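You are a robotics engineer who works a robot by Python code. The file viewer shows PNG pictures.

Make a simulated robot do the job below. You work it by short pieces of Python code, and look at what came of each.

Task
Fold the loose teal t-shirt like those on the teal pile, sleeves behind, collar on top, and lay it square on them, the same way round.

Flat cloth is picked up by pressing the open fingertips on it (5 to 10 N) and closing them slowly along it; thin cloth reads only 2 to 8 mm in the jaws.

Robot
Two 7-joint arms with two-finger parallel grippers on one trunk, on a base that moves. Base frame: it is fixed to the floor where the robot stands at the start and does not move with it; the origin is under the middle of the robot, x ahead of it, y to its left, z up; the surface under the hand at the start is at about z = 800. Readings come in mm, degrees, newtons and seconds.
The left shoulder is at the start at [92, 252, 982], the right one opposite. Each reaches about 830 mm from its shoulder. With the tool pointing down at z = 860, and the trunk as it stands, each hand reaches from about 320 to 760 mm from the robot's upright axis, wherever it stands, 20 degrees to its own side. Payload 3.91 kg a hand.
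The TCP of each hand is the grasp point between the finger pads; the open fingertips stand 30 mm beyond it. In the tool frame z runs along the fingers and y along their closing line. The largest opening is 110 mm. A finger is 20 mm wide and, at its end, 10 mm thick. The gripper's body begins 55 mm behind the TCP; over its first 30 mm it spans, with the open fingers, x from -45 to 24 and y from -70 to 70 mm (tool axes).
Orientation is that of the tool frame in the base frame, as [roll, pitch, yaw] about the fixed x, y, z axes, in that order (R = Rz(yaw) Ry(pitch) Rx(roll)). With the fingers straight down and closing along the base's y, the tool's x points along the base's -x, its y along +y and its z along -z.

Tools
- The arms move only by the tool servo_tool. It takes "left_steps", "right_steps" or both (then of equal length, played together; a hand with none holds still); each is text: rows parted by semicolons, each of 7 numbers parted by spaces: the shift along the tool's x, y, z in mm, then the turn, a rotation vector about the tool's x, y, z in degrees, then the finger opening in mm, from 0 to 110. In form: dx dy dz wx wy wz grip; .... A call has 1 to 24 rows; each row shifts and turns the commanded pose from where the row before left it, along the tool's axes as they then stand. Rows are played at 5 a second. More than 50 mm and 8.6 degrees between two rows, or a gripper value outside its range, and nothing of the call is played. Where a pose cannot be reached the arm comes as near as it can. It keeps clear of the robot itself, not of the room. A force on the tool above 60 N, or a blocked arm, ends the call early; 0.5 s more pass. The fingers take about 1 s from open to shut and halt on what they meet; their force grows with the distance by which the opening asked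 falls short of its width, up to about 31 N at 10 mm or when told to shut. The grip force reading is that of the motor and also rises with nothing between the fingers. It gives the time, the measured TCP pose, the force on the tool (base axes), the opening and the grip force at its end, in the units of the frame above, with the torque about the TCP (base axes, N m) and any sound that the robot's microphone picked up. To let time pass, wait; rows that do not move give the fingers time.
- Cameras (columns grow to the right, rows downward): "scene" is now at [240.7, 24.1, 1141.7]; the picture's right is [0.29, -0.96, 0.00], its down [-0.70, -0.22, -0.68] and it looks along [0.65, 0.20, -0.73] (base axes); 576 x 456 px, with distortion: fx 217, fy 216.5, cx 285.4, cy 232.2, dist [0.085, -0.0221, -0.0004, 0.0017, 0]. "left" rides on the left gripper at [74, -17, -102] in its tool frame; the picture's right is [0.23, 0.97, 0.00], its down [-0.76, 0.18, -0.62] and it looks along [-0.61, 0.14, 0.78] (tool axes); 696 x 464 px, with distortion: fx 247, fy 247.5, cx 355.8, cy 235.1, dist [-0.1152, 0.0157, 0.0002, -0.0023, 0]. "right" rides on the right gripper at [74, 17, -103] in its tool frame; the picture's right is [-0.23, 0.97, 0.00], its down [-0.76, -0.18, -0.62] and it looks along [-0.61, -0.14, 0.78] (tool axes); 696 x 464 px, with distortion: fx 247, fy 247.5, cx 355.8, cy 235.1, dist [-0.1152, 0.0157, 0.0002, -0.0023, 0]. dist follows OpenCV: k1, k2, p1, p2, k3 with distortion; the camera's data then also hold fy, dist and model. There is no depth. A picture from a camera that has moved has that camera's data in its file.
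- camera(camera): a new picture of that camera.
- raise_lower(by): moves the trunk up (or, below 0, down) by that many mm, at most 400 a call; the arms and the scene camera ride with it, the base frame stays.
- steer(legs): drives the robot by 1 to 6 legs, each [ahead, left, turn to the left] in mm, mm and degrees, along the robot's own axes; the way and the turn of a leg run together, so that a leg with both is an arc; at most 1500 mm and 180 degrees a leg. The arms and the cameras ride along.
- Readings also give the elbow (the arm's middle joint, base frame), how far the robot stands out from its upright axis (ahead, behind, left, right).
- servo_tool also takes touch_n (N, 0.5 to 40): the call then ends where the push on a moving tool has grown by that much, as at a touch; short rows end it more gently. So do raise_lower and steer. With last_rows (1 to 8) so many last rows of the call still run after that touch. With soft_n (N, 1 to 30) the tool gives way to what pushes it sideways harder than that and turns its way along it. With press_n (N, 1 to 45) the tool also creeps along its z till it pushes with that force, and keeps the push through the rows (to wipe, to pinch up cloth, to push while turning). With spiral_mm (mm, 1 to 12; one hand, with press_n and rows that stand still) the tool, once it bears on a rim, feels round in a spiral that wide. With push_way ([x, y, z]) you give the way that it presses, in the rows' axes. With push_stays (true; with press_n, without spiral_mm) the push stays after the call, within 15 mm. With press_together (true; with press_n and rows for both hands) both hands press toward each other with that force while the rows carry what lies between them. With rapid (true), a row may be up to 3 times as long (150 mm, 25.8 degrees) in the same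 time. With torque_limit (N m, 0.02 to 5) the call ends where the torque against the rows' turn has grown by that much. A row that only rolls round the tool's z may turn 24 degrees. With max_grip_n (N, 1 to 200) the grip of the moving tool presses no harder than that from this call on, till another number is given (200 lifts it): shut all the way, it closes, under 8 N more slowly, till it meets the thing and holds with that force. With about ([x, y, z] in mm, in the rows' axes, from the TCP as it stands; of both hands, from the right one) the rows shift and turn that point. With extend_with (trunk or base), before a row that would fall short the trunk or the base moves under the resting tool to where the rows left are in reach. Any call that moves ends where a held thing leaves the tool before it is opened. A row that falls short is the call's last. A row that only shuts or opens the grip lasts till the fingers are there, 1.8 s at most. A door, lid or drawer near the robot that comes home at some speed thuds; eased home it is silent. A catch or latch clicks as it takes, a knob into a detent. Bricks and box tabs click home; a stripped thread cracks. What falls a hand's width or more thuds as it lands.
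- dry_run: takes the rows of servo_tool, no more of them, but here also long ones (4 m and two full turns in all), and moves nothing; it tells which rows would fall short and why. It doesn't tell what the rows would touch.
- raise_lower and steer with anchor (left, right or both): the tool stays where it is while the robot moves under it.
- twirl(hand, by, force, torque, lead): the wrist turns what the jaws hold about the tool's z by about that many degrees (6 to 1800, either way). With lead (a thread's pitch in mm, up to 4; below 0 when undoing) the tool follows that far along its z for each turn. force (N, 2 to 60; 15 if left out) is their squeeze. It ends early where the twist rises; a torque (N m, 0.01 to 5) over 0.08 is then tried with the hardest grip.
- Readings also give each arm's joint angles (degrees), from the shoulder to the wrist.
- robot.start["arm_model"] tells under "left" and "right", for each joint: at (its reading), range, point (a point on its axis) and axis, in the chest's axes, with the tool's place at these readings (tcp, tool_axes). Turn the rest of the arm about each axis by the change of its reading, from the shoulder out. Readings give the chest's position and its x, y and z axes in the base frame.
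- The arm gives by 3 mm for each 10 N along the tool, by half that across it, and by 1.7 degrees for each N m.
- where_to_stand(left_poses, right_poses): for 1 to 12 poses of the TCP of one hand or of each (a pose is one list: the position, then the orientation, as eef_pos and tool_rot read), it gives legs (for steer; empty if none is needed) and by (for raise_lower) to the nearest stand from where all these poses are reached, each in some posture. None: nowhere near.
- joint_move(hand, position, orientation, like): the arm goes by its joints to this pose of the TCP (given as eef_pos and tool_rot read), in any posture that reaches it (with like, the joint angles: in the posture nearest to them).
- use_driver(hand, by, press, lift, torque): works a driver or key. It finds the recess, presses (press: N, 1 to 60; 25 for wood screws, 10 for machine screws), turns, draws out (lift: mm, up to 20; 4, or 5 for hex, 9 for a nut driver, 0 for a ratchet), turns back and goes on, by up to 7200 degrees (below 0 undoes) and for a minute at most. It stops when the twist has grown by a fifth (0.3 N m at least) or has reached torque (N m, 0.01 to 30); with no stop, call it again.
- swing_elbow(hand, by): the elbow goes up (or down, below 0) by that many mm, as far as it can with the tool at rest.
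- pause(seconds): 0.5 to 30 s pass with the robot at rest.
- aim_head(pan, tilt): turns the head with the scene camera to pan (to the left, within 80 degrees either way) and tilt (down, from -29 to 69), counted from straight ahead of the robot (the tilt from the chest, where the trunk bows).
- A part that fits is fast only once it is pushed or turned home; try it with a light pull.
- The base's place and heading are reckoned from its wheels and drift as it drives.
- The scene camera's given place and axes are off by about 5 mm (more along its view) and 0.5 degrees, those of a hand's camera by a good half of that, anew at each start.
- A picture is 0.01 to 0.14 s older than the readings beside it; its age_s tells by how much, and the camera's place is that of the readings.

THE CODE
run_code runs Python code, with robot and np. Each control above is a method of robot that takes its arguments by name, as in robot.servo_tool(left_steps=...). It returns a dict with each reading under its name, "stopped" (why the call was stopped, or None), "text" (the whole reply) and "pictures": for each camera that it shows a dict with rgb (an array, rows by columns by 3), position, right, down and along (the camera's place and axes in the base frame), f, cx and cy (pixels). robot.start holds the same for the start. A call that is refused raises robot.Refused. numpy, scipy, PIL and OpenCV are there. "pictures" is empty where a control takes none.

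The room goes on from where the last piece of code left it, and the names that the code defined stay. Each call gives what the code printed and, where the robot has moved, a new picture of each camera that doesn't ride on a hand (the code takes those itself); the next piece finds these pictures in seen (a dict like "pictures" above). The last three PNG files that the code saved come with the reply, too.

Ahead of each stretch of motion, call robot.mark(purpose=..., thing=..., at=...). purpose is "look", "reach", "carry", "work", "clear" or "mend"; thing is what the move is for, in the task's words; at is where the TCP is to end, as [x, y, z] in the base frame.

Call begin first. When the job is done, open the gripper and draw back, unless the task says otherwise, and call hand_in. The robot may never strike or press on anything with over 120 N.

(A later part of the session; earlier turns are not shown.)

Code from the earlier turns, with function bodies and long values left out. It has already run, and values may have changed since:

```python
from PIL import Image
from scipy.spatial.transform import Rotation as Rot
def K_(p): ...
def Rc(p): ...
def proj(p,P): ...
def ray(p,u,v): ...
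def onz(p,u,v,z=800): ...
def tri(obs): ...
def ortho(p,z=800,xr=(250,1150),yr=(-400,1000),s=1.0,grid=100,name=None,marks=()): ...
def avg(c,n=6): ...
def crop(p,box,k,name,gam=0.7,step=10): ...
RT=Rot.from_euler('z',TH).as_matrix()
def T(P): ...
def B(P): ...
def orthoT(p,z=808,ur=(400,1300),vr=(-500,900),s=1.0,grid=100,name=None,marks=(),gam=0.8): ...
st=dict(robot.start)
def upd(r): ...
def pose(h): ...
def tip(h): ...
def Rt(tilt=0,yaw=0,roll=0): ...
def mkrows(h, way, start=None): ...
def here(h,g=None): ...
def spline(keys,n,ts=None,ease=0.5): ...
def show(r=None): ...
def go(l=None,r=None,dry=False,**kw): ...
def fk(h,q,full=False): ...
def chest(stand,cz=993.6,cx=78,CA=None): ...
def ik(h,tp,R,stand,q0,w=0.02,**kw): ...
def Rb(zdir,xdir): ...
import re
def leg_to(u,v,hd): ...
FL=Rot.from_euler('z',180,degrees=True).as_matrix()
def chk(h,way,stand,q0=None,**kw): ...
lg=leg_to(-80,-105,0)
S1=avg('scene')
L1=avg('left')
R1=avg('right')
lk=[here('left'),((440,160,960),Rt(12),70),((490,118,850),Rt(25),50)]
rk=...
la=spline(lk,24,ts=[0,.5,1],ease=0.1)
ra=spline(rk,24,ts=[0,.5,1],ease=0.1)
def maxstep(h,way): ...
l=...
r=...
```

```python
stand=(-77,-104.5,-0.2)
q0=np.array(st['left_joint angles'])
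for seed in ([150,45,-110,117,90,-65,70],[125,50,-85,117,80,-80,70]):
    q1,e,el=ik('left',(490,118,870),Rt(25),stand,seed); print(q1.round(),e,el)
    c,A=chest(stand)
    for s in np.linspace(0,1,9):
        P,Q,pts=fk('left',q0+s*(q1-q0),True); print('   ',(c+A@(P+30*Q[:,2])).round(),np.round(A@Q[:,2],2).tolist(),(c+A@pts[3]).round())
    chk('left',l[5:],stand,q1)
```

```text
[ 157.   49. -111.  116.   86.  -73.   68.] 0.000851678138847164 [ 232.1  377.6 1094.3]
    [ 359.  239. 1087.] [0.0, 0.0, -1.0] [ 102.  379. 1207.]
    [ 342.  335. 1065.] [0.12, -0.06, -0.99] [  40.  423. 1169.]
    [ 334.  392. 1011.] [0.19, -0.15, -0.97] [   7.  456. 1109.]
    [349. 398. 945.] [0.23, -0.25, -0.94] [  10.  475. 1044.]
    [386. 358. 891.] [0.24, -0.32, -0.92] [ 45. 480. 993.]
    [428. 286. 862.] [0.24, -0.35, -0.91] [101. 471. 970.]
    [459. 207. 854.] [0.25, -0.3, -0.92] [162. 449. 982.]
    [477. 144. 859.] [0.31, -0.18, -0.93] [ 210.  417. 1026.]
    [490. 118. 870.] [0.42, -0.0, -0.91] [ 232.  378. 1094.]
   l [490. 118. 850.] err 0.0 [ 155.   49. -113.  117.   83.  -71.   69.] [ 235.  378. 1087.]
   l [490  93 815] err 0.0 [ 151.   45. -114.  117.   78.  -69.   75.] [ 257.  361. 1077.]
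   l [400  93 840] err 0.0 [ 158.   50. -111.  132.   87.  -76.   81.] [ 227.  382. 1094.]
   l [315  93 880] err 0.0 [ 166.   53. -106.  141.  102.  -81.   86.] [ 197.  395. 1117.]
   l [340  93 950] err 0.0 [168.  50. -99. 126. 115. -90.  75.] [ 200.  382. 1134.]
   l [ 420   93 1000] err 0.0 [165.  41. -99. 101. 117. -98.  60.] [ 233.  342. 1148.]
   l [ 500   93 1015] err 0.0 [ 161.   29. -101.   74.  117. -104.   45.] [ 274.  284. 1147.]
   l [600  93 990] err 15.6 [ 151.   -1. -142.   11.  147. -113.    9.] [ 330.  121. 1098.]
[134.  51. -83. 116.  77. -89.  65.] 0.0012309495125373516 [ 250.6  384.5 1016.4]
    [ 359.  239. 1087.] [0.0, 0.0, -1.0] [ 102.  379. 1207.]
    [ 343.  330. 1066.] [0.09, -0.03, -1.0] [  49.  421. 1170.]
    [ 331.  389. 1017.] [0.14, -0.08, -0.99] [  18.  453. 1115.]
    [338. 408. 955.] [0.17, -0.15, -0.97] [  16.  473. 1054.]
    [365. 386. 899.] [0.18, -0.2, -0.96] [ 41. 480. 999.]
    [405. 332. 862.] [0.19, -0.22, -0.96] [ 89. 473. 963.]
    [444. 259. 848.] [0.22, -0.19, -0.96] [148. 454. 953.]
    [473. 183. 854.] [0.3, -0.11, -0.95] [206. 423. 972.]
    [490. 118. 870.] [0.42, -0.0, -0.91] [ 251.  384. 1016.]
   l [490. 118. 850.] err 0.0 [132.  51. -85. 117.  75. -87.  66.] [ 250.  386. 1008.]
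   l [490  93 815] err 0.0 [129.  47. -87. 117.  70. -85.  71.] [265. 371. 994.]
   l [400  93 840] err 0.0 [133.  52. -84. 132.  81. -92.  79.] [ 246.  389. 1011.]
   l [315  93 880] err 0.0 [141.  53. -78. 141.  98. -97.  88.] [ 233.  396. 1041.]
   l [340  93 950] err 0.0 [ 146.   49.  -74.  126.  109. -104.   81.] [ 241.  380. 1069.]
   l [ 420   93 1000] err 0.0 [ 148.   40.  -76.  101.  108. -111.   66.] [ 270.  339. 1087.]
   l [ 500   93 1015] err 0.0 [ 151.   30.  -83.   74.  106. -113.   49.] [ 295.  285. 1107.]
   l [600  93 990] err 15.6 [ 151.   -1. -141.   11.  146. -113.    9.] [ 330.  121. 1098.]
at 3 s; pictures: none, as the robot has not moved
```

```python
def jm(h,tp,R,like=None):
    p=B(np.asarray(tp,float)-30*R[:,2]); o=Rot.from_matrix(RT@R).as_euler('xyz',degrees=True)
    a=dict(hand=h,position=p.tolist(),orientation=o.tolist())
    if like is not None: a['like']=[float(x) for x in like]
    r=upd(robot.joint_move(**a)); show(r); return r
q1,e,el=ik('left',(475,135,930),Rt(20),stand,[150,45,-105,112,95,-75,65]); print(q1,e,el)
robot.mark(purpose='reach',thing='loose teal t-shirt, near sleeve and hem corner',at=B((490,118,870)).tolist())
jm('left',(475,135,930),Rt(20),q1)
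la=spline([here('left'),((490,118,845),Rt(25),50)],24,ease=0.6)
ra=spline([here('right'),((535,-260,985),Rt(12)@Rot.from_euler('z',90,degrees=True).as_matrix(),70),((602,-343,845),Rt(25)@FL,50)],24,ts=[0,.5,1],ease=0.1)
go(la,ra)
L2=avg('left',3);R2=avg('right',3)
a=orthoT(L2,z=810,ur=(400,700),vr=(-50,300),s=2,grid=50);b=orthoT(R2,z=810,ur=(400,700),vr=(-500,-150),s=2,grid=50)
Image.fromarray(np.hstack([a,b])).save('a.png')
Image.fromarray(np.hstack([L2['rgb'],R2['rgb']])).save('b.png')
```

```text
[ 159.    50.3 -102.9  111.    96.1  -84.2   59.7] 0.0013845153627074093 [ 220.9  384.  1101.5]
stopped: None | t 9.1
left tip [474.5 134.9 930. ] z [0.34, 0.0, -0.94] w 110.0 gf 0.0 F [ 0.6  0.  -0.2] elb [ 226.7  385.6 1087.9] q [154.8, 50.4, -97.6, 110.7, 94.4, -87.2, 60.0]
right tip [ 449.2 -138.3 1112.6] z [-0.0, 0.01, -1.0] w 110.0 gf 0.0 F [0. 0. 0.] elb [ 277.2 -351.4 1188. ] q [164.7, 4.3, -87.7, 53.4, -60.3, 115.1, -123.8]
base [ -77.  -104.5] -0.1999999999999993 chest [  -0.6 -102.7  993.1]
stopped: None | t 14.4
left tip [491.1 118.3 844.9] z [0.43, 0.0, -0.9] w 51.0 gf 0.1 F [1.1 0.7 0.1] elb [ 244.4  385.3 1045.8] q [143.5, 50.2, -99.3, 116.8, 77.7, -78.8, 68.5]
right tip [ 602.6 -343.6  845.1] z [0.43, 0.0, -0.9] w 50.0 gf 0.0 F [ 0.  -0.2  0.7] elb [ 276.4 -545.8 1063. ] q [145.6, 39.6, -107.6, 89.0, -94.7, 68.2, 50.8]
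base [ -77.  -104.5] -0.1999999999999993 chest [  -0.8 -102.8  994.3]
["left joints allow a turn about the tool's z of: [240.0, -100.0]", "right joints allow a turn about the tool's z of: [120.0, -220.0]"]
at 14 s; pictures: scene, a.png, b.png
```

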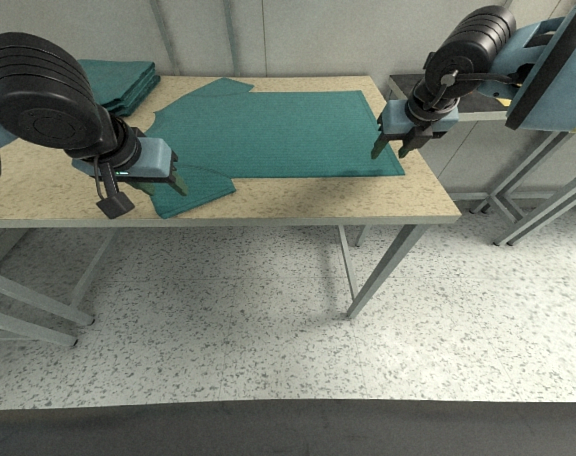

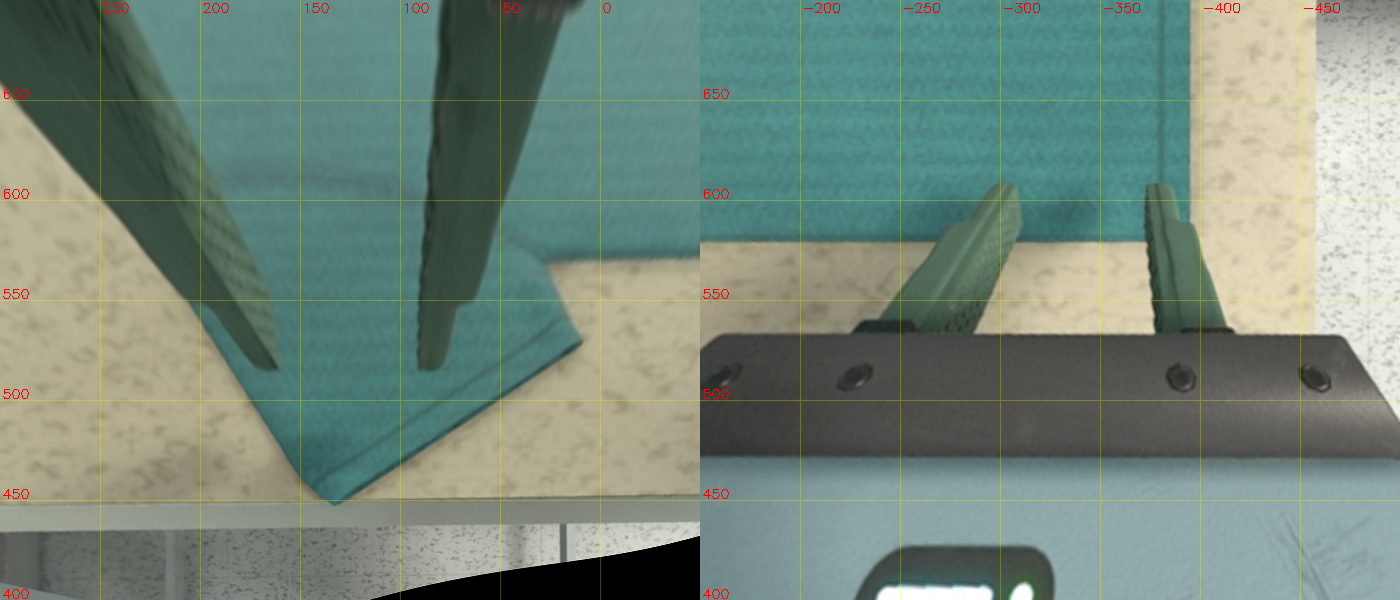

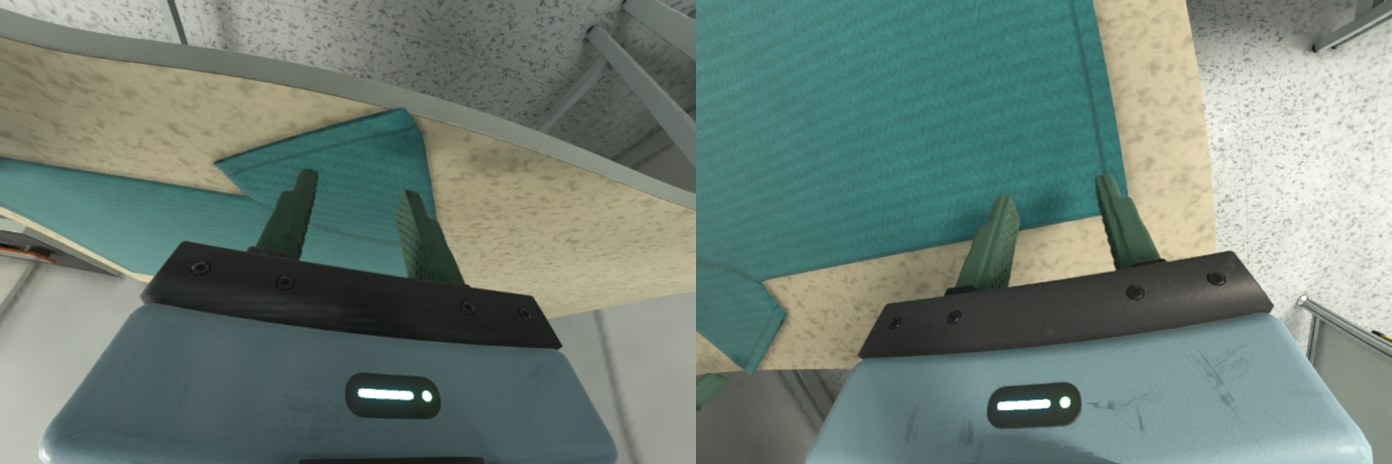

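```python
RL=Rt(25);RR=Rt(25)@FL
robot.mark(purpose='reach',thing='loose teal t-shirt, near sleeve and hem corner',at=B((478,95,837)).tolist())
go(spline([here('left',50),((488,118,818),RL,50)],4),spline([here('right',50),((600,-352,818),RR,50)],4))
def pinch(h,w0,shift,nw=7,n=10):
    t,R,_=here(h); shift=np.asarray(shift,float)
    return [(t,R,w0)]*nw+[(t+shift*k/n,R,w0*(1-k/n)) for k in range(1,n+1)]+[(t+shift,R,0)]*2
r=go(pinch('left',50,(0,-23,0),n=8),pinch('right',50,(0,23,0),n=8),press_n=7)
def handpics(name='b.png',k=1):
    l=avg('left',2);r=avg('right',2)
    im=np.hstack([l['rgb'],r['rgb']]); im=((im/255.)**.8*255).astype(np.uint8)
    Image.fromarray(im).resize((im.shape[1]*k,im.shape[0]*k),Image.LANCZOS).save(name); return l,r
L3,R3=handpics()
crop(L3,(230,60,500,260),4,'a.png',step=50);crop(R3,(250,100,520,300),4,'c.png',step=50)
```

```text
stopped: None | t 15.6
left tip [487.  117.8 817.5] z [0.42, -0.0, -0.91] w 51.0 gf 0.1 F [0.6 0.3 0.4] elb [ 244.8  387.1 1031.1] q [140.8, 50.8, -100.1, 118.1, 75.0, -77.1, 70.0]
right tip [ 599.7 -351.4  818.1] z [0.42, 0.0, -0.91] w 50.0 gf 0.0 F [-0.1 -0.1  0.4] elb [ 275.1 -550.5 1054. ] q [144.7, 40.6, -110.0, 90.2, -95.7, 65.6, 51.8]
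base [ -77.  -104.5] -0.1999999999999993 chest [  -0.2 -102.7  992.4]
["left joints allow a turn about the tool's z of: [240.0, -100.0]", "right joints allow a turn about the tool's z of: [120.0, -220.0]"]
stopped: None | t 19.2
left tip [494.2  94.2 808.1] z [0.43, -0.0, -0.9] w 3.5 gf 31.0 F [1.  1.8 8.1] elb [ 262.9  370.2 1027. ] q [138.7, 46.8, -99.7, 116.4, 72.8, -76.9, 72.6]
right tip [ 605.7 -328.7  808.3] z [0.42, -0.0, -0.91] w 7.8 gf 3.3 F [ 0.8 -1.1  6.5] elb [ 288.2 -534.7 1048.9] q [142.9, 37.3, -109.6, 88.7, -97.2, 65.0, 54.3]
base [ -77.  -104.5] -0.1999999999999993 chest [  -1.3 -102.4  992.3]
["left joints allow a turn about the tool's z of: [250.0, -100.0]", "right joints allow a turn about the tool's z of: [120.0, -220.0]"]
at 19 s; pictures: scene, b.png, a.png, c.png
```

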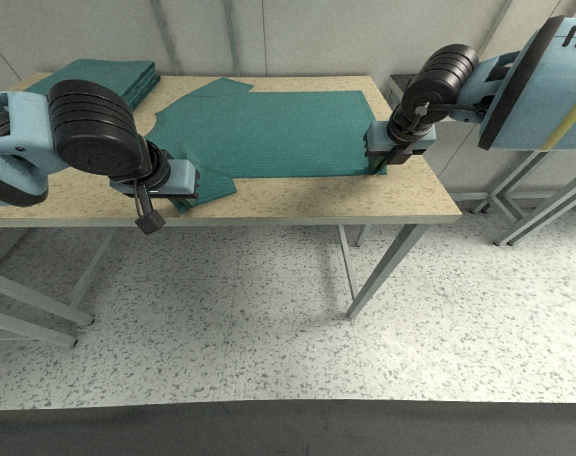

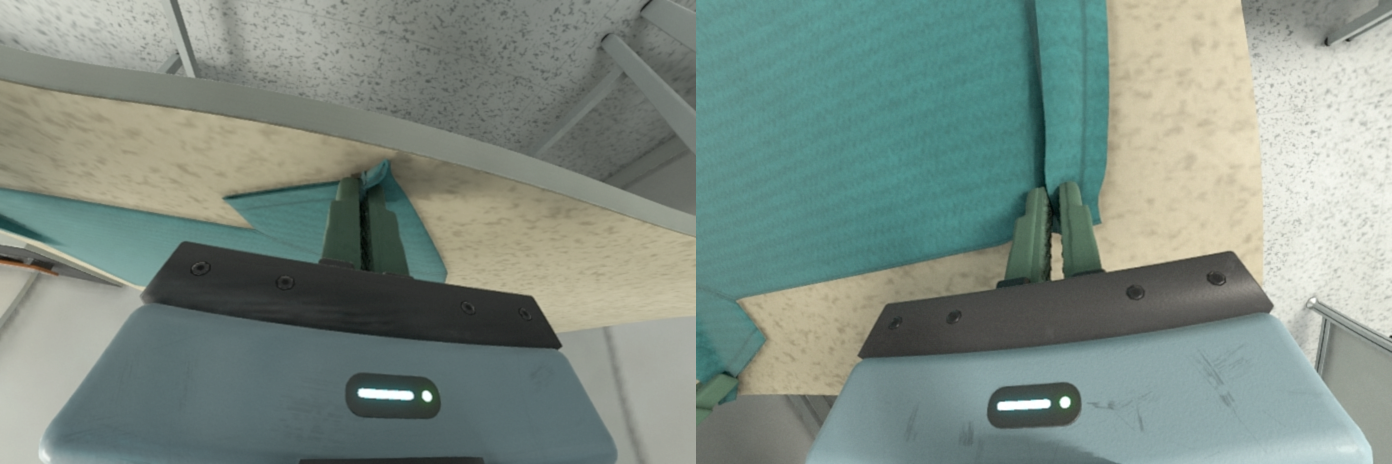

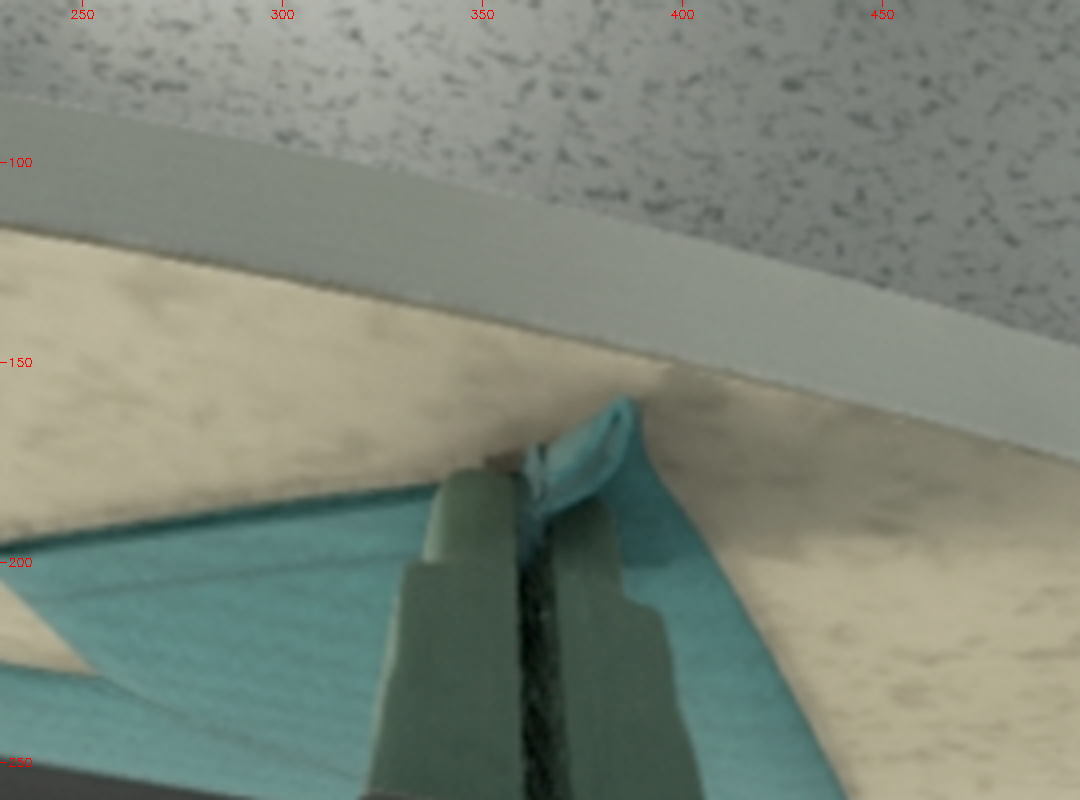

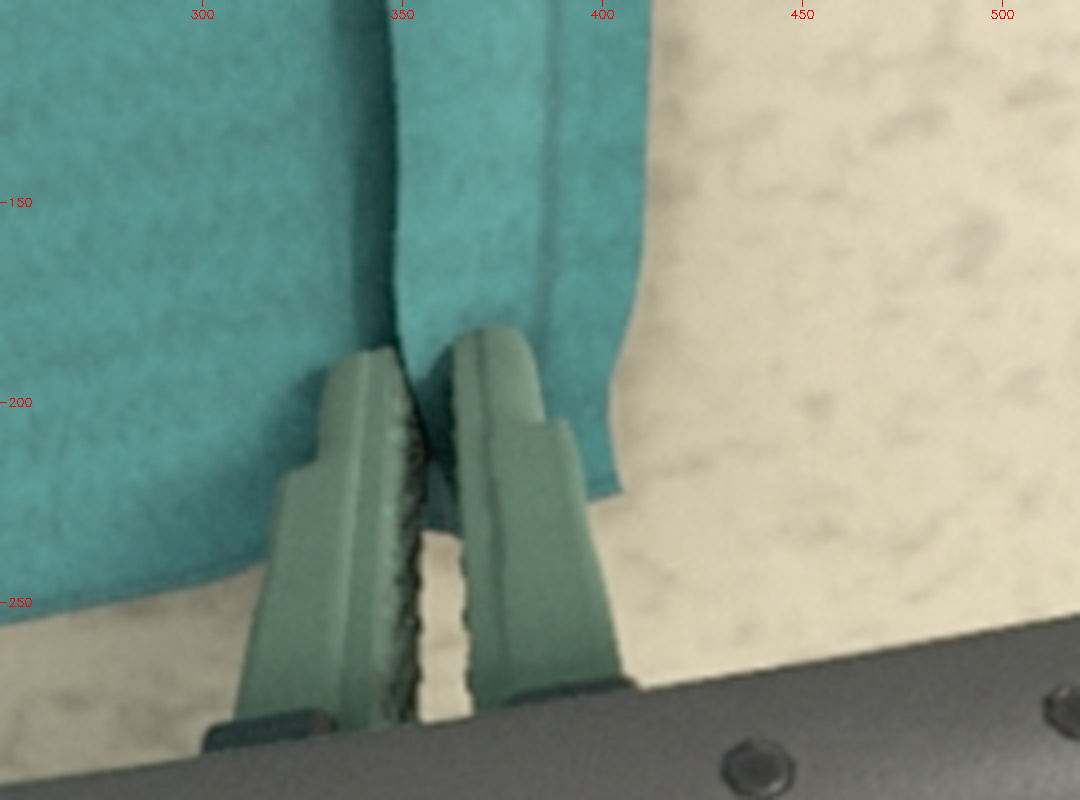

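```python
r=robot.camera(camera='scene'); print(r['text']); print(r.keys())
S3=avg('scene',3); orthoT(S3,name='a.png',z=806)
```

```text
taken
dict_keys(['stopped', 'text', 'taken', 'pictures'])
at 19 s; pictures: a.png
```

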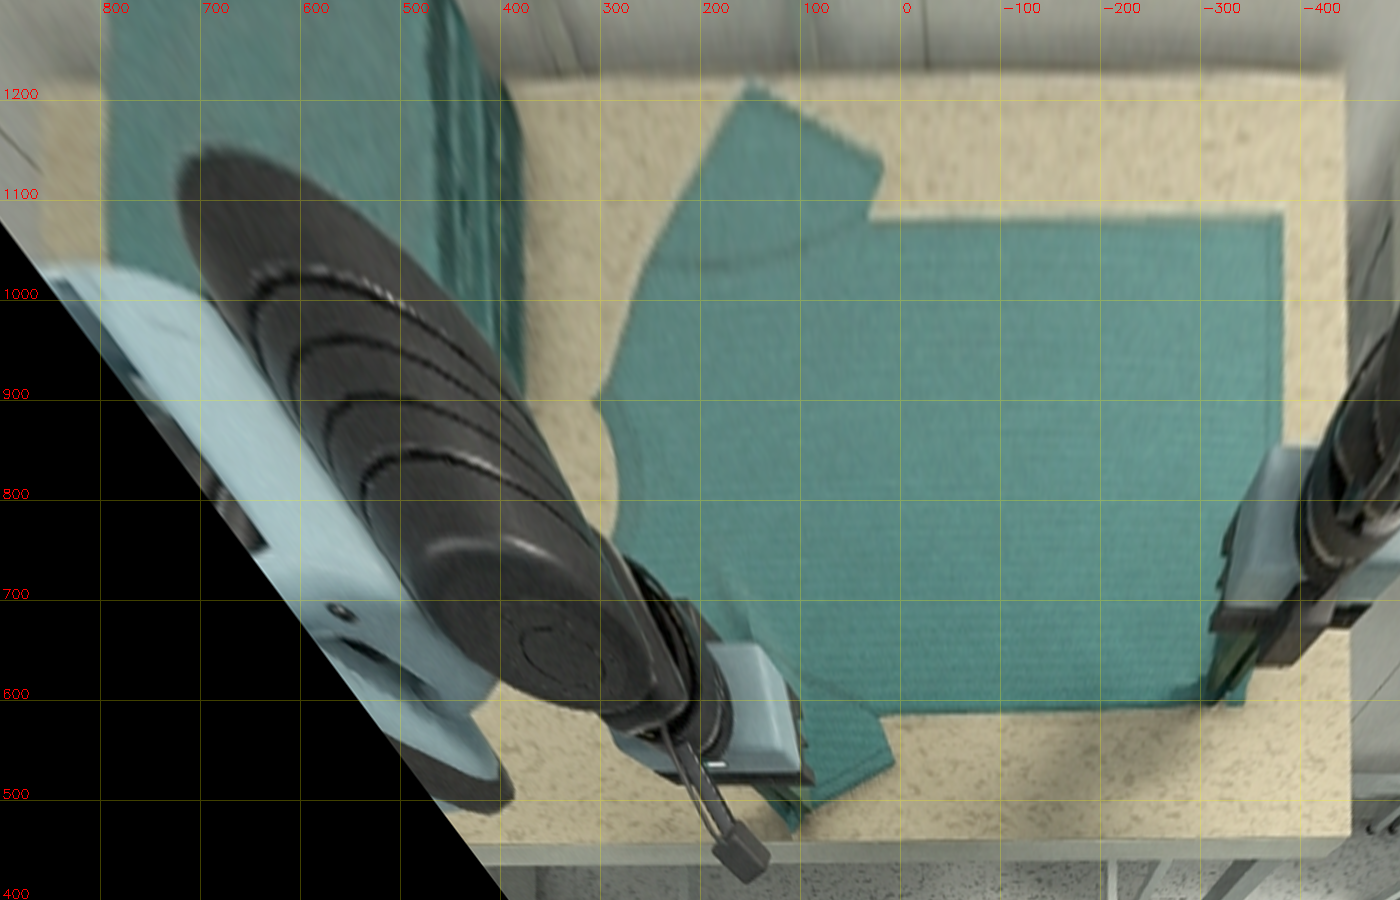

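```python
r=upd(robot.servo_tool(right_steps='0 0 0 0 0 0 0')); show(r); print(r['text'])
R3=avg('right',2);crop(R3,(250,100,520,300),4,'c.png',step=50)
```

```text
stopped: None | t 19.6
left tip [494.2  94.2 808.1] z [0.43, -0.0, -0.9] w 3.5 gf 30.8 F [0.9 1.8 7.8] elb [ 262.9  370.2 1027. ] q [138.7, 46.8, -99.7, 116.4, 72.8, -76.9, 72.7]
right tip [ 605.7 -328.7  808.3] z [0.42, -0.0, -0.91] w 7.8 gf 3.5 F [ 0.5 -1.1  6.5] elb [ 288.2 -534.7 1048.9] q [142.9, 37.3, -109.6, 88.7, -97.2, 65.0, 54.3]
base [ -77.  -104.5] -0.1999999999999993 chest [  -1.2 -102.4  992.3]
["right joints allow a turn about the tool's z of: [120.0, -220.0]"]
time_s: 19.6
left_eef_pos: [432.8, 231.0, 835.2]
left_tool_rot: [-179.7, 25.3, -162.9]
left_ft_force: [0.3, 2.0, 7.8]
left_mean force: [0.26, 1.97, 7.75]
left_torque: [-0.02, 0.06, 0.01]
left_grip_width: 3.5
left_gripper_force: 30.8
left_joint angles: [138.7, 46.8, -99.7, 116.4, 72.8, -76.9, 72.7]
left_elbow: [143.2, 430.9, 1027.0]
right_eef_pos: [663.1, -140.9, 835.5]
right_tool_rot: [180.0, -25.1, 16.7]
right_ft_force: [0.8, -0.9, 6.5]
right_mean force: [0.83, -1.0, 6.54]
right_torque: [-0.02, -0.01, -0.01]
right_grip_width: 7.8
right_gripper_force: 3.5
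right_joint angles: [142.9, 37.3, -109.6, 88.7, -97.2, 65.0, 54.3]
right_elbow: [431.9, -427.1, 1048.9]
right joints allow a turn about the tool's z of: [120.0, -220.0]
trunk travel left (down, up): [-240.0, 274.0]
robot x, y, heading: [-43.1, -122.5, 16.8]
stands out: [720.0, 320.0, 540.0, 510.0]
chest position: [28.8, -98.3, 992.3]
chest axes: [[0.7673, 0.2312, -0.5982], [-0.2885, 0.9575, 0.0], [0.5728, 0.1726, 0.8013]]
head pan, tilt: [0.0, 51.9]
at 20 s; pictures: scene, c.png
```

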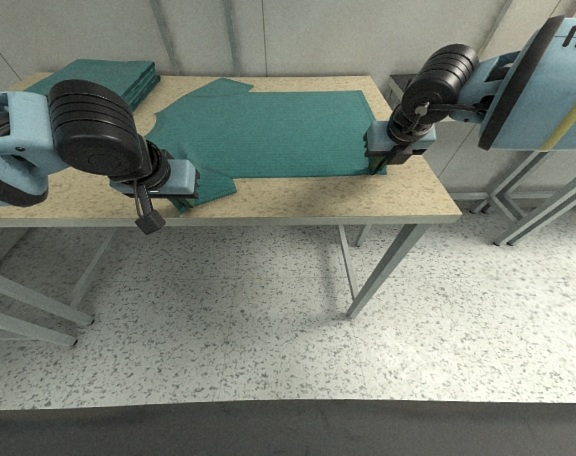

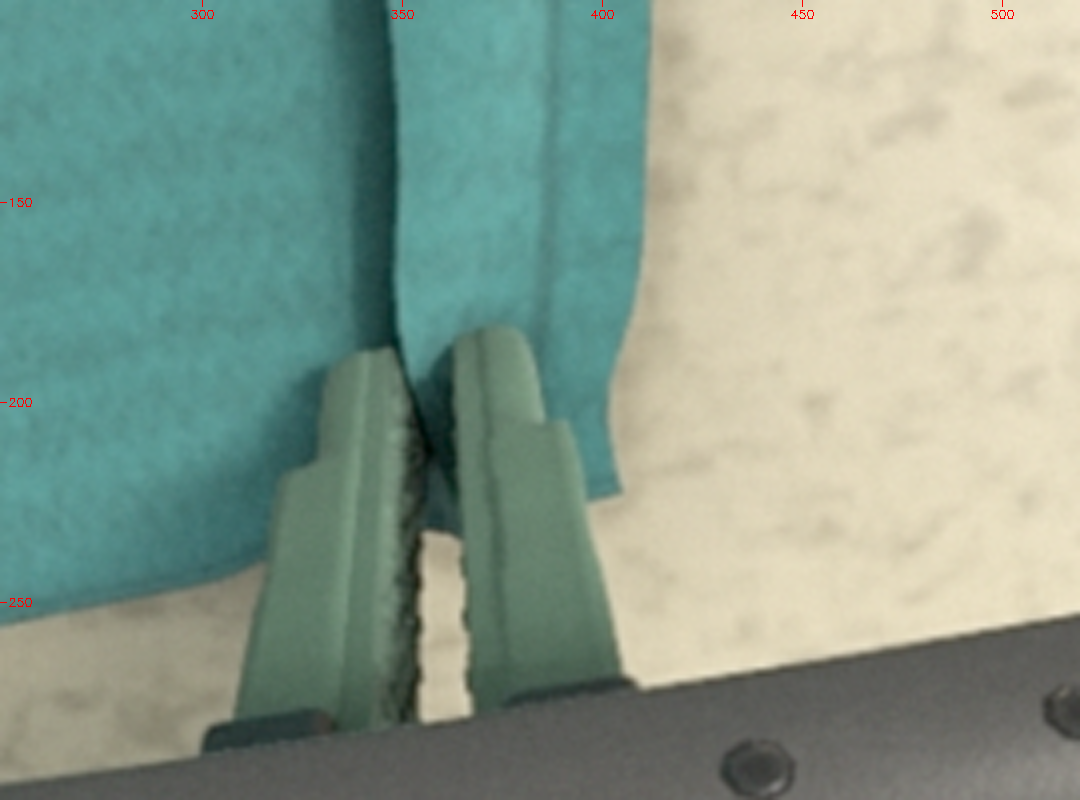

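```python
robot.mark(purpose='mend',thing='grip on the hem corner',at=st['right_eef_pos'])
r=upd(robot.servo_tool(right_steps='0 0 0 0 0 0 12; 0 0 0 0 0 0 0; 0 0 0 0 0 0 0')); show(r)
R3=avg('right',2);crop(R3,(250,100,520,300),4,'c.png',step=50)
```

```text
stopped: None | t 22.1
left tip [494.2  94.2 808.1] z [0.43, -0.0, -0.9] w 3.5 gf 30.9 F [0.3 1.8 8.1] elb [ 262.9  370.2 1027. ] q [138.7, 46.8, -99.7, 116.4, 72.8, -76.9, 72.6]
right tip [ 605.7 -328.5  808.6] z [0.43, -0.0, -0.9] w 3.5 gf 31.0 F [0.6 0.1 2.1] elb [ 287.3 -535.2 1049.1] q [142.9, 37.5, -109.5, 89.0, -97.6, 64.9, 54.5]
base [ -77.  -104.5] -0.1999999999999993 chest [  -0.9 -102.5  992.3]
["right joints allow a turn about the tool's z of: [120.0, -220.0]"]
at 22 s; pictures: scene, c.png
```

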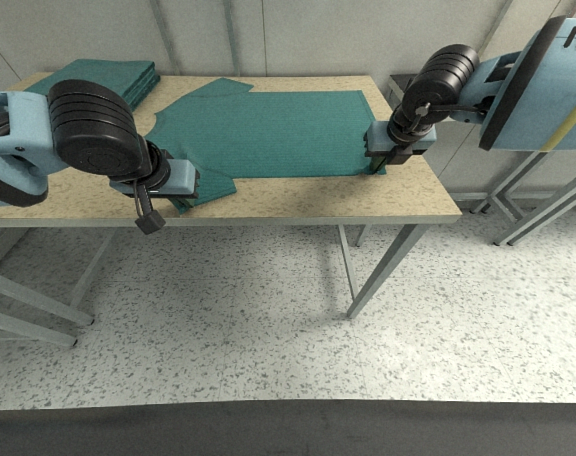

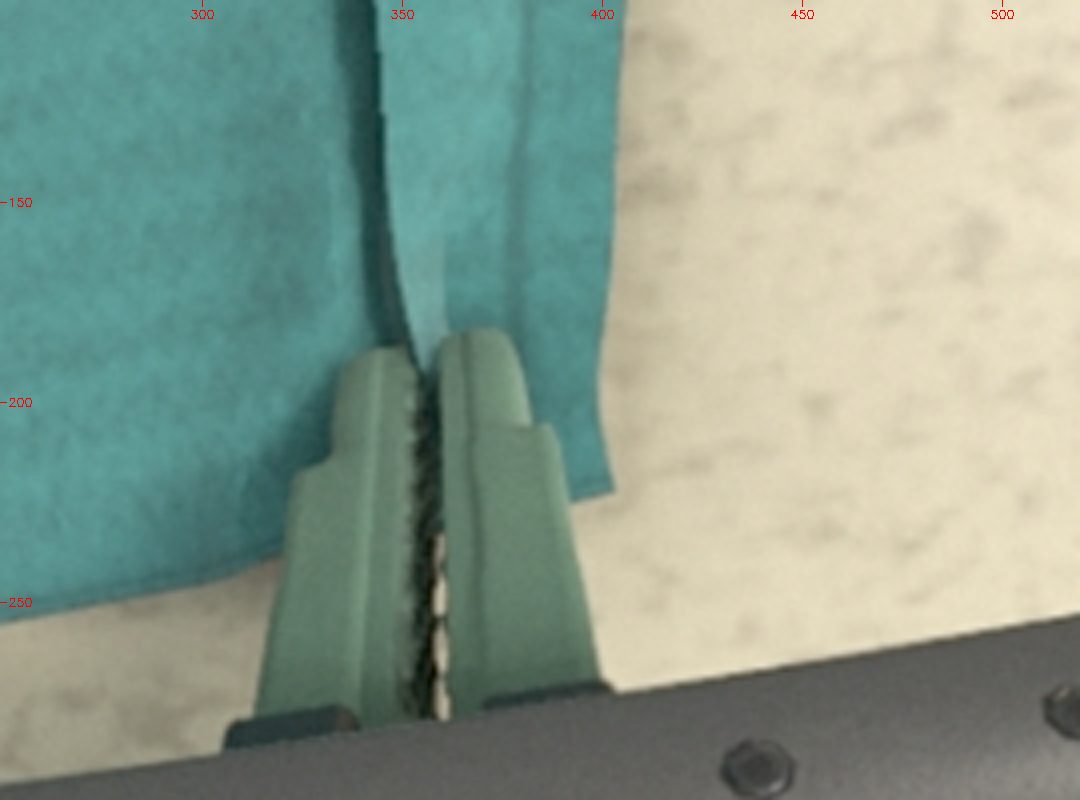

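```python
tl,tr=tip('left'),tip('right')
l=spline([here('left',0),(tl+(-25,0,22),Rt(24),0),(tl+(-100,0,32),Rt(17),0),(tl+(-190,0,38),Rt(8),0)],14,ease=0.8)
r=spline([here('right',0),(tr+(-25,0,22),Rt(24)@FL,0),(tr+(-100,0,30),Rt(20)@FL,0),(tr+(-190,0,32),Rt(15)@FL,0)],14,ease=0.8)
x=go(l,r,dry=True)
if 'short' not in x['text']:
    robot.mark(purpose='work',thing='loose teal t-shirt: draw it nearer for folding',at=B(l[-1][0]+(0,0,30)).tolist())
    go(l,r)
    S4=avg('scene',3); orthoT(S4,name='a.png',z=808,ur=(250,1150)); L4,R4=handpics()
    orthoT(R4,name='c.png',z=805,ur=(250,1150))
```

```text
every row is in reach
stopped: None | t 25.2
left tip [304.9  94.1 842.8] z [0.13, 0.0, -0.99] w 3.5 gf 31.0 F [ 0.9  0.1 -0.1] elb [ 226.2  398.3 1054.9] q [146.6, 53.6, -93.1, 139.9, 100.0, -88.9, 86.0]
right tip [ 416.4 -328.7  837.7] z [0.25, -0.0, -0.97] w 3.5 gf 30.9 F [0.5 0.3 0. ] elb [ 222.2 -603.3 1064.1] q [150.3, 52.9, -104.4, 123.8, -89.2, 81.1, 69.6]
base [ -77.  -104.5] -0.1999999999999993 chest [  -0.7 -102.7  993.4]
["left joints allow a turn about the tool's z of: [260.0, -90.0]", "right joints allow a turn about the tool's z of: [100.0, -240.0]"]
at 26 s; pictures: scene, a.png, b.png, c.png
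```

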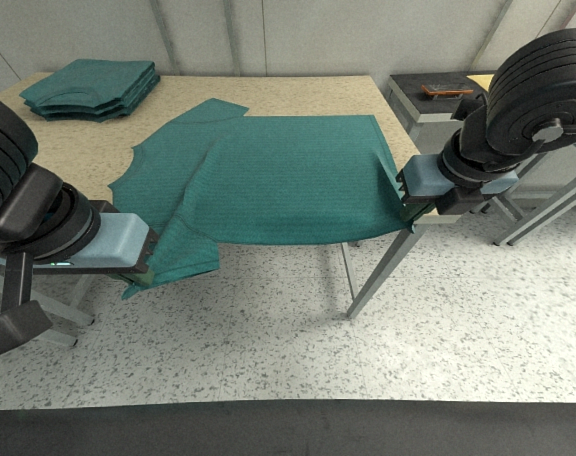

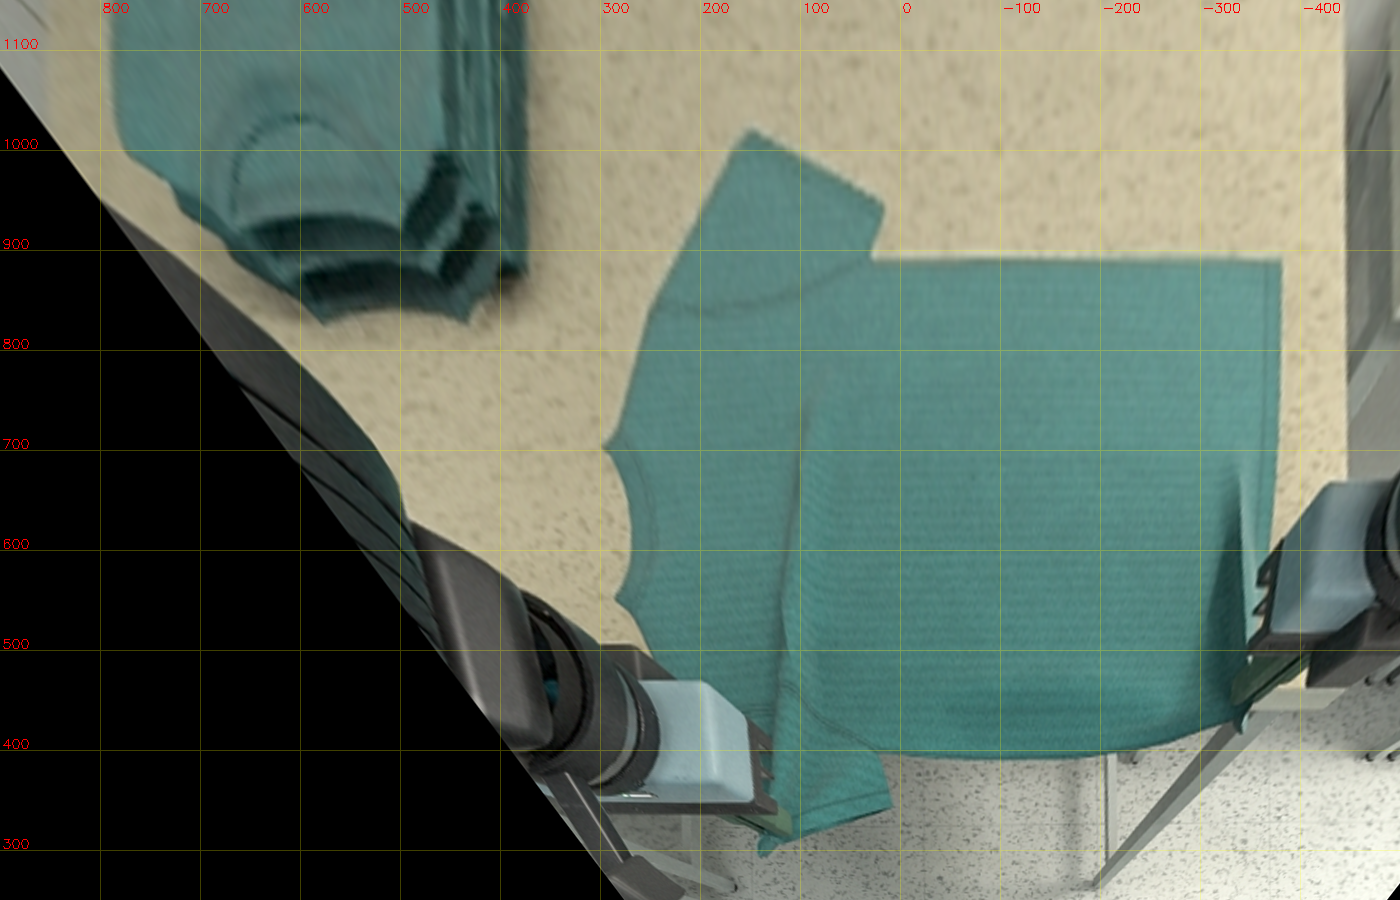

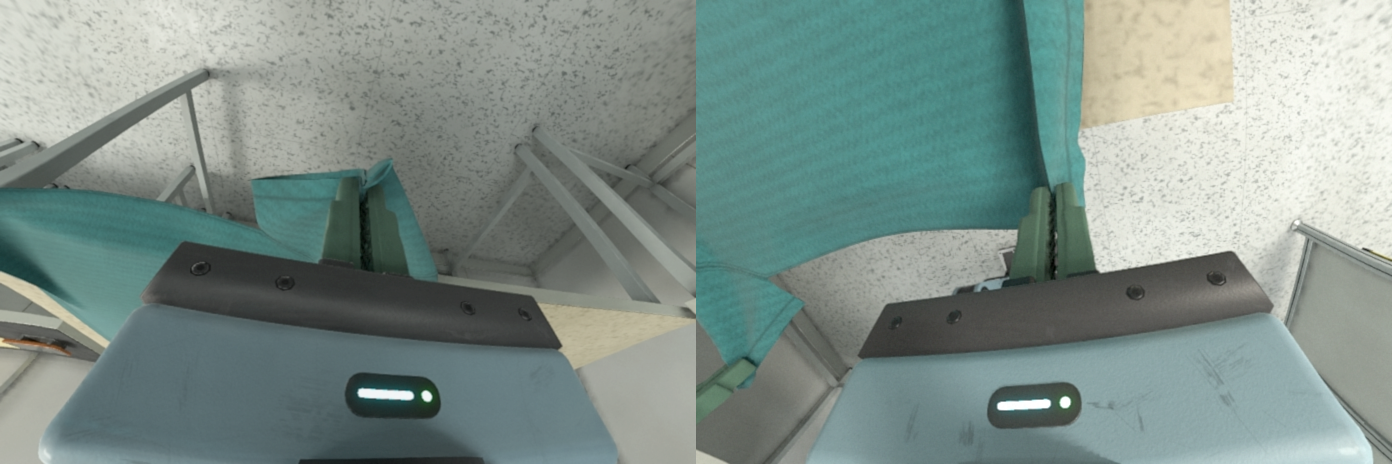

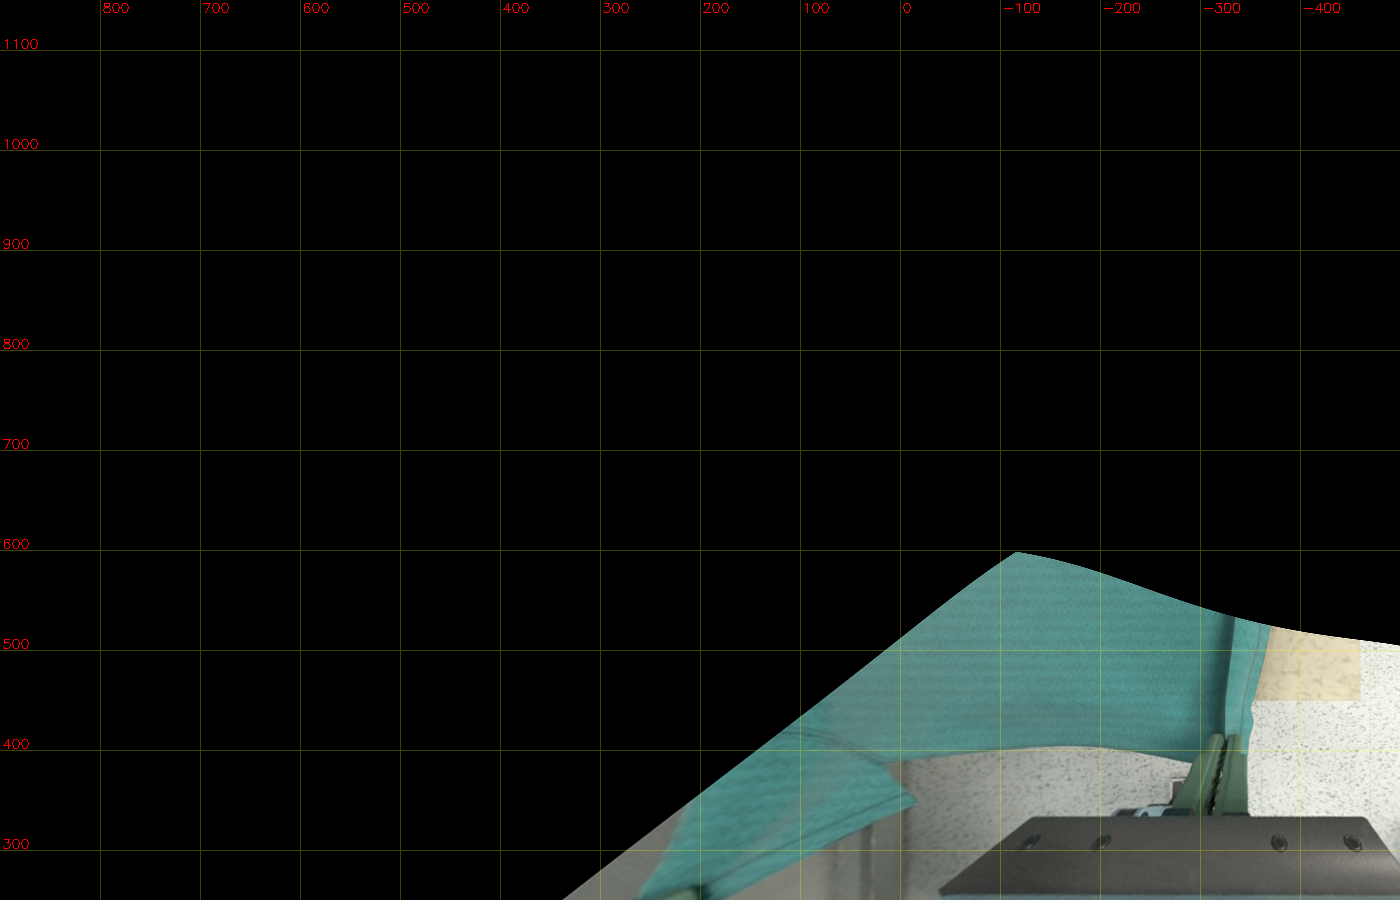

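```python
UF=504;ZC=807
def arc(uf,R,v,a0,a1,t0,t1,n,flip,sg=-1,ease=0.6,k0=1,k1=1,dz=0):
    out=[]
    for i in range(1,n+1):
        s=i/n; s=(1-ease)*s+ease*(3*s*s-2*s**3); a=np.radians(a0+(a1-a0)*s); k=k0+(k1-k0)*s
        out.append((np.array([uf+sg*R*k*np.cos(a),v,ZC+dz*s+R*k*np.sin(a)]),Rt(t0+(t1-t0)*s)@(FL if flip else np.eye(3)),0))
    return out
l=arc(UF,200,94,10.3,92,8,-3,14,False,k0=1.01,k1=.96)
r=arc(UF,90,-329,19,92,15,-8,14,True,k0=1.03,k1=.96)
x=go(l,r,dry=True)
if 'short' not in x['text']:
    robot.mark(purpose='work',thing='loose teal t-shirt: fold the near side in',at=B(l[-1][0]+(0,0,30)).tolist())
    go(l,r)
    S4=avg('scene',3); orthoT(S4,name='a.png',z=808,ur=(250,1150)); L4,R4=handpics()
```

```text
every row is in reach
stopped: None | t 28.9
left tip [510.6  95.9 998.8] z [-0.05, 0.0, -1.0] w 3.5 gf 30.7 F [0.2 0.  0.2] elb [ 296.2  277.5 1112. ] q [151.9, 27.8, -89.8, 69.3, 109.2, -110.8, 45.5]
right tip [ 506.9 -329.   893.8] z [-0.14, 0.0, -0.99] w 3.5 gf 31.1 F [-0.2  0.4 -0.1] elb [ 291.4 -513.6 1079. ] q [147.3, 33.3, -100.8, 76.8, -68.2, 100.3, 43.2]
base [ -77.  -104.5] -0.1999999999999993 chest [  -0.5 -102.6  992.9]
["left joints allow a turn about the tool's z of: [210.0, -130.0]", "right joints allow a turn about the tool's z of: [140.0, -210.0]"]
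at 30 s; pictures: scene, a.png, b.png
```

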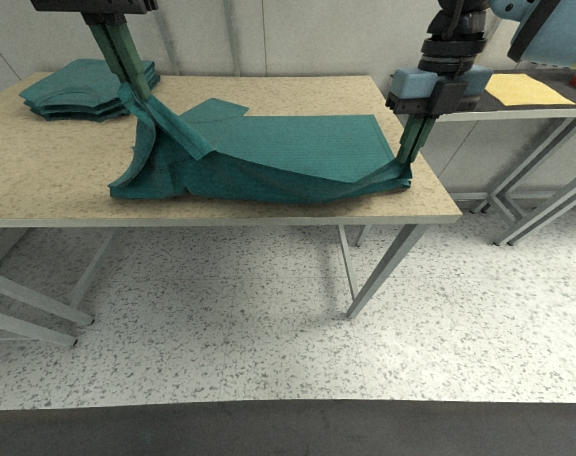

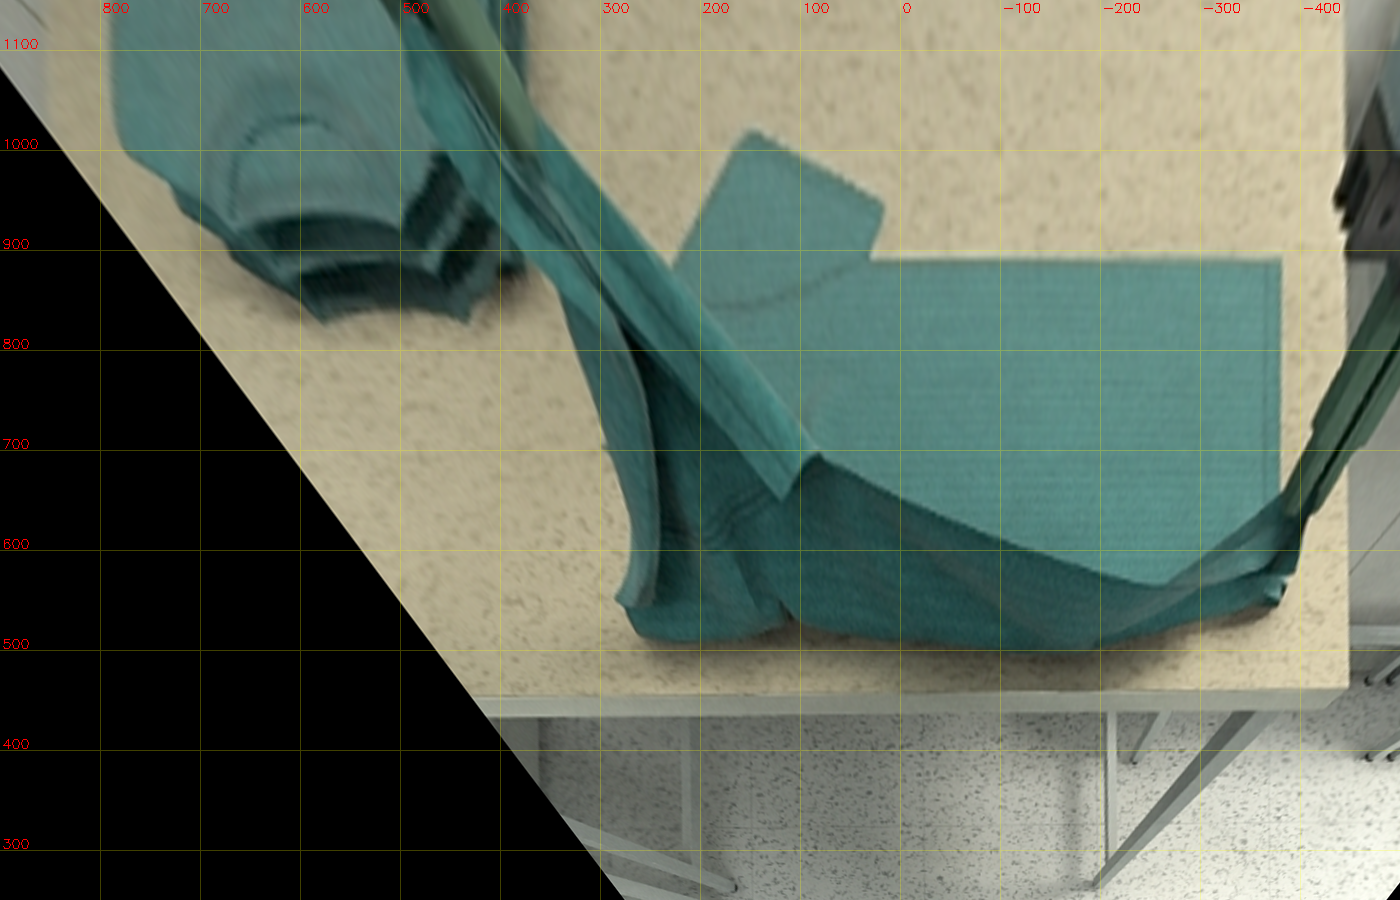

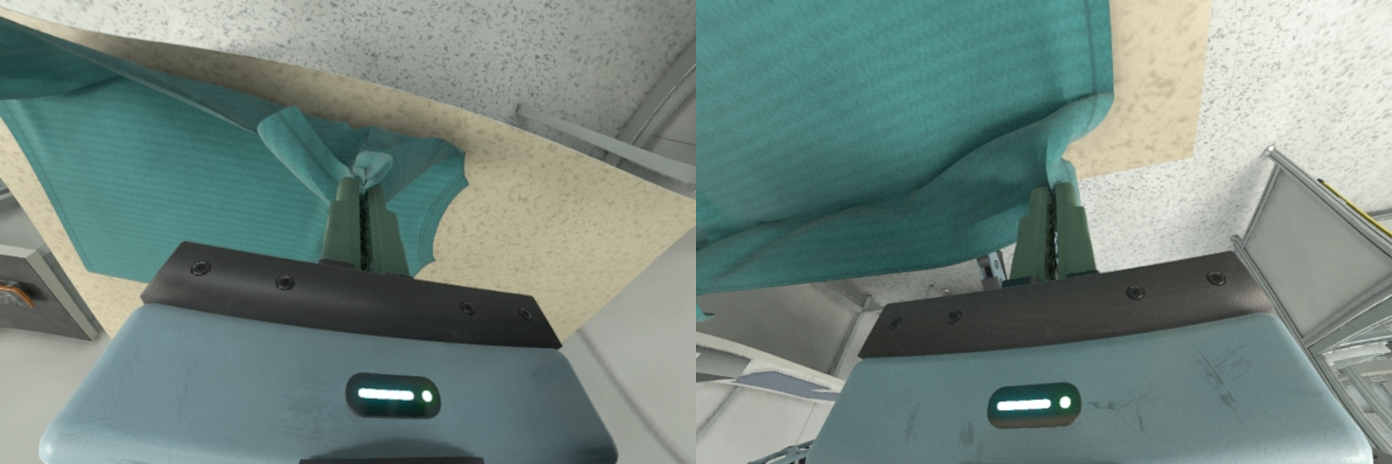

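```python
for su in (120,150,200):
  for tl_ in (-25,-35,-45):
    sd=(su,-104.5,0)
    q,e,el=ik('left',(700,94,822),Rt(tl_),sd,[160,30,-110,70,110,-100,45]); q2,e2,el2=ik('right',(590,-329,820),Rt(tl_)@FL,sd,[160,35,-110,90,-70,100,45])
    print(su,tl_,'L',round(e,1),q.round(),el.round(),'R',round(e2,1),q2.round(),el2.round())
crop(S4,(90,60,440,230),4,'a.png',step=50)
```

```text
120 -25 L 0.0 [ 140.   22. -109.   61.  122. -104.   36.] [ 526.  248. 1044.] R 0.0 [ 147.   40. -113.   97.  -56.   95.   51.] [ 473. -550. 1067.]
120 -35 L 0.0 [ 138.   14. -117.   45.  131. -113.   28.] [ 539.  203. 1034.] R 0.0 [ 144.   36. -113.   88.  -50.  103.   47.] [ 489. -531. 1054.]
120 -45 L 19.2 [ 142.    6. -145.   39.  156. -113.   18.] [ 541.  167. 1047.] R 0.0 [ 140.   32. -113.   79.  -45.  110.   45.] [ 505. -512. 1037.]
150 -25 L 0.0 [ 142.   27. -110.   72.  124. -101.   42.] [ 545.  274. 1053.] R 0.0 [ 149.   43. -114.  104.  -55.   93.   55.] [ 490. -564. 1071.]
150 -35 L 0.0 [ 138.   22. -109.   60.  127. -111.   38.] [ 559.  246. 1033.] R 0.0 [ 146.   40. -114.   96.  -49.  100.   51.] [ 507. -548. 1060.]
150 -45 L 0.6 [ 144.    8. -145.   46.  157. -113.   20.] [ 568.  175. 1058.] R 0.0 [ 142.   36. -114.   88.  -44.  107.   48.] [ 522. -531. 1045.]
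200 -25 L 0.0 [ 145.   34. -111.   88.  125.  -97.   49.] [ 575.  308. 1065.] R 0.0 [ 152.   48. -115.  116.  -55.   90.   61.] [ 519. -585. 1075.]
200 -35 L 0.0 [ 142.   30. -111.   78.  130. -105.   46.] [ 590.  287. 1049.] R 0.0 [ 149.   45. -115.  108.  -48.   95.   57.] [ 536. -571. 1066.]
200 -45 L 0.0 [ 138.   25. -112.   68.  135. -113.   42.] [ 603.  263. 1032.] R 0.0 [ 145.   41. -116.  101.  -42.  101.   54.] [ 552. -556. 1054.]
at 30 s; pictures: a.png
```

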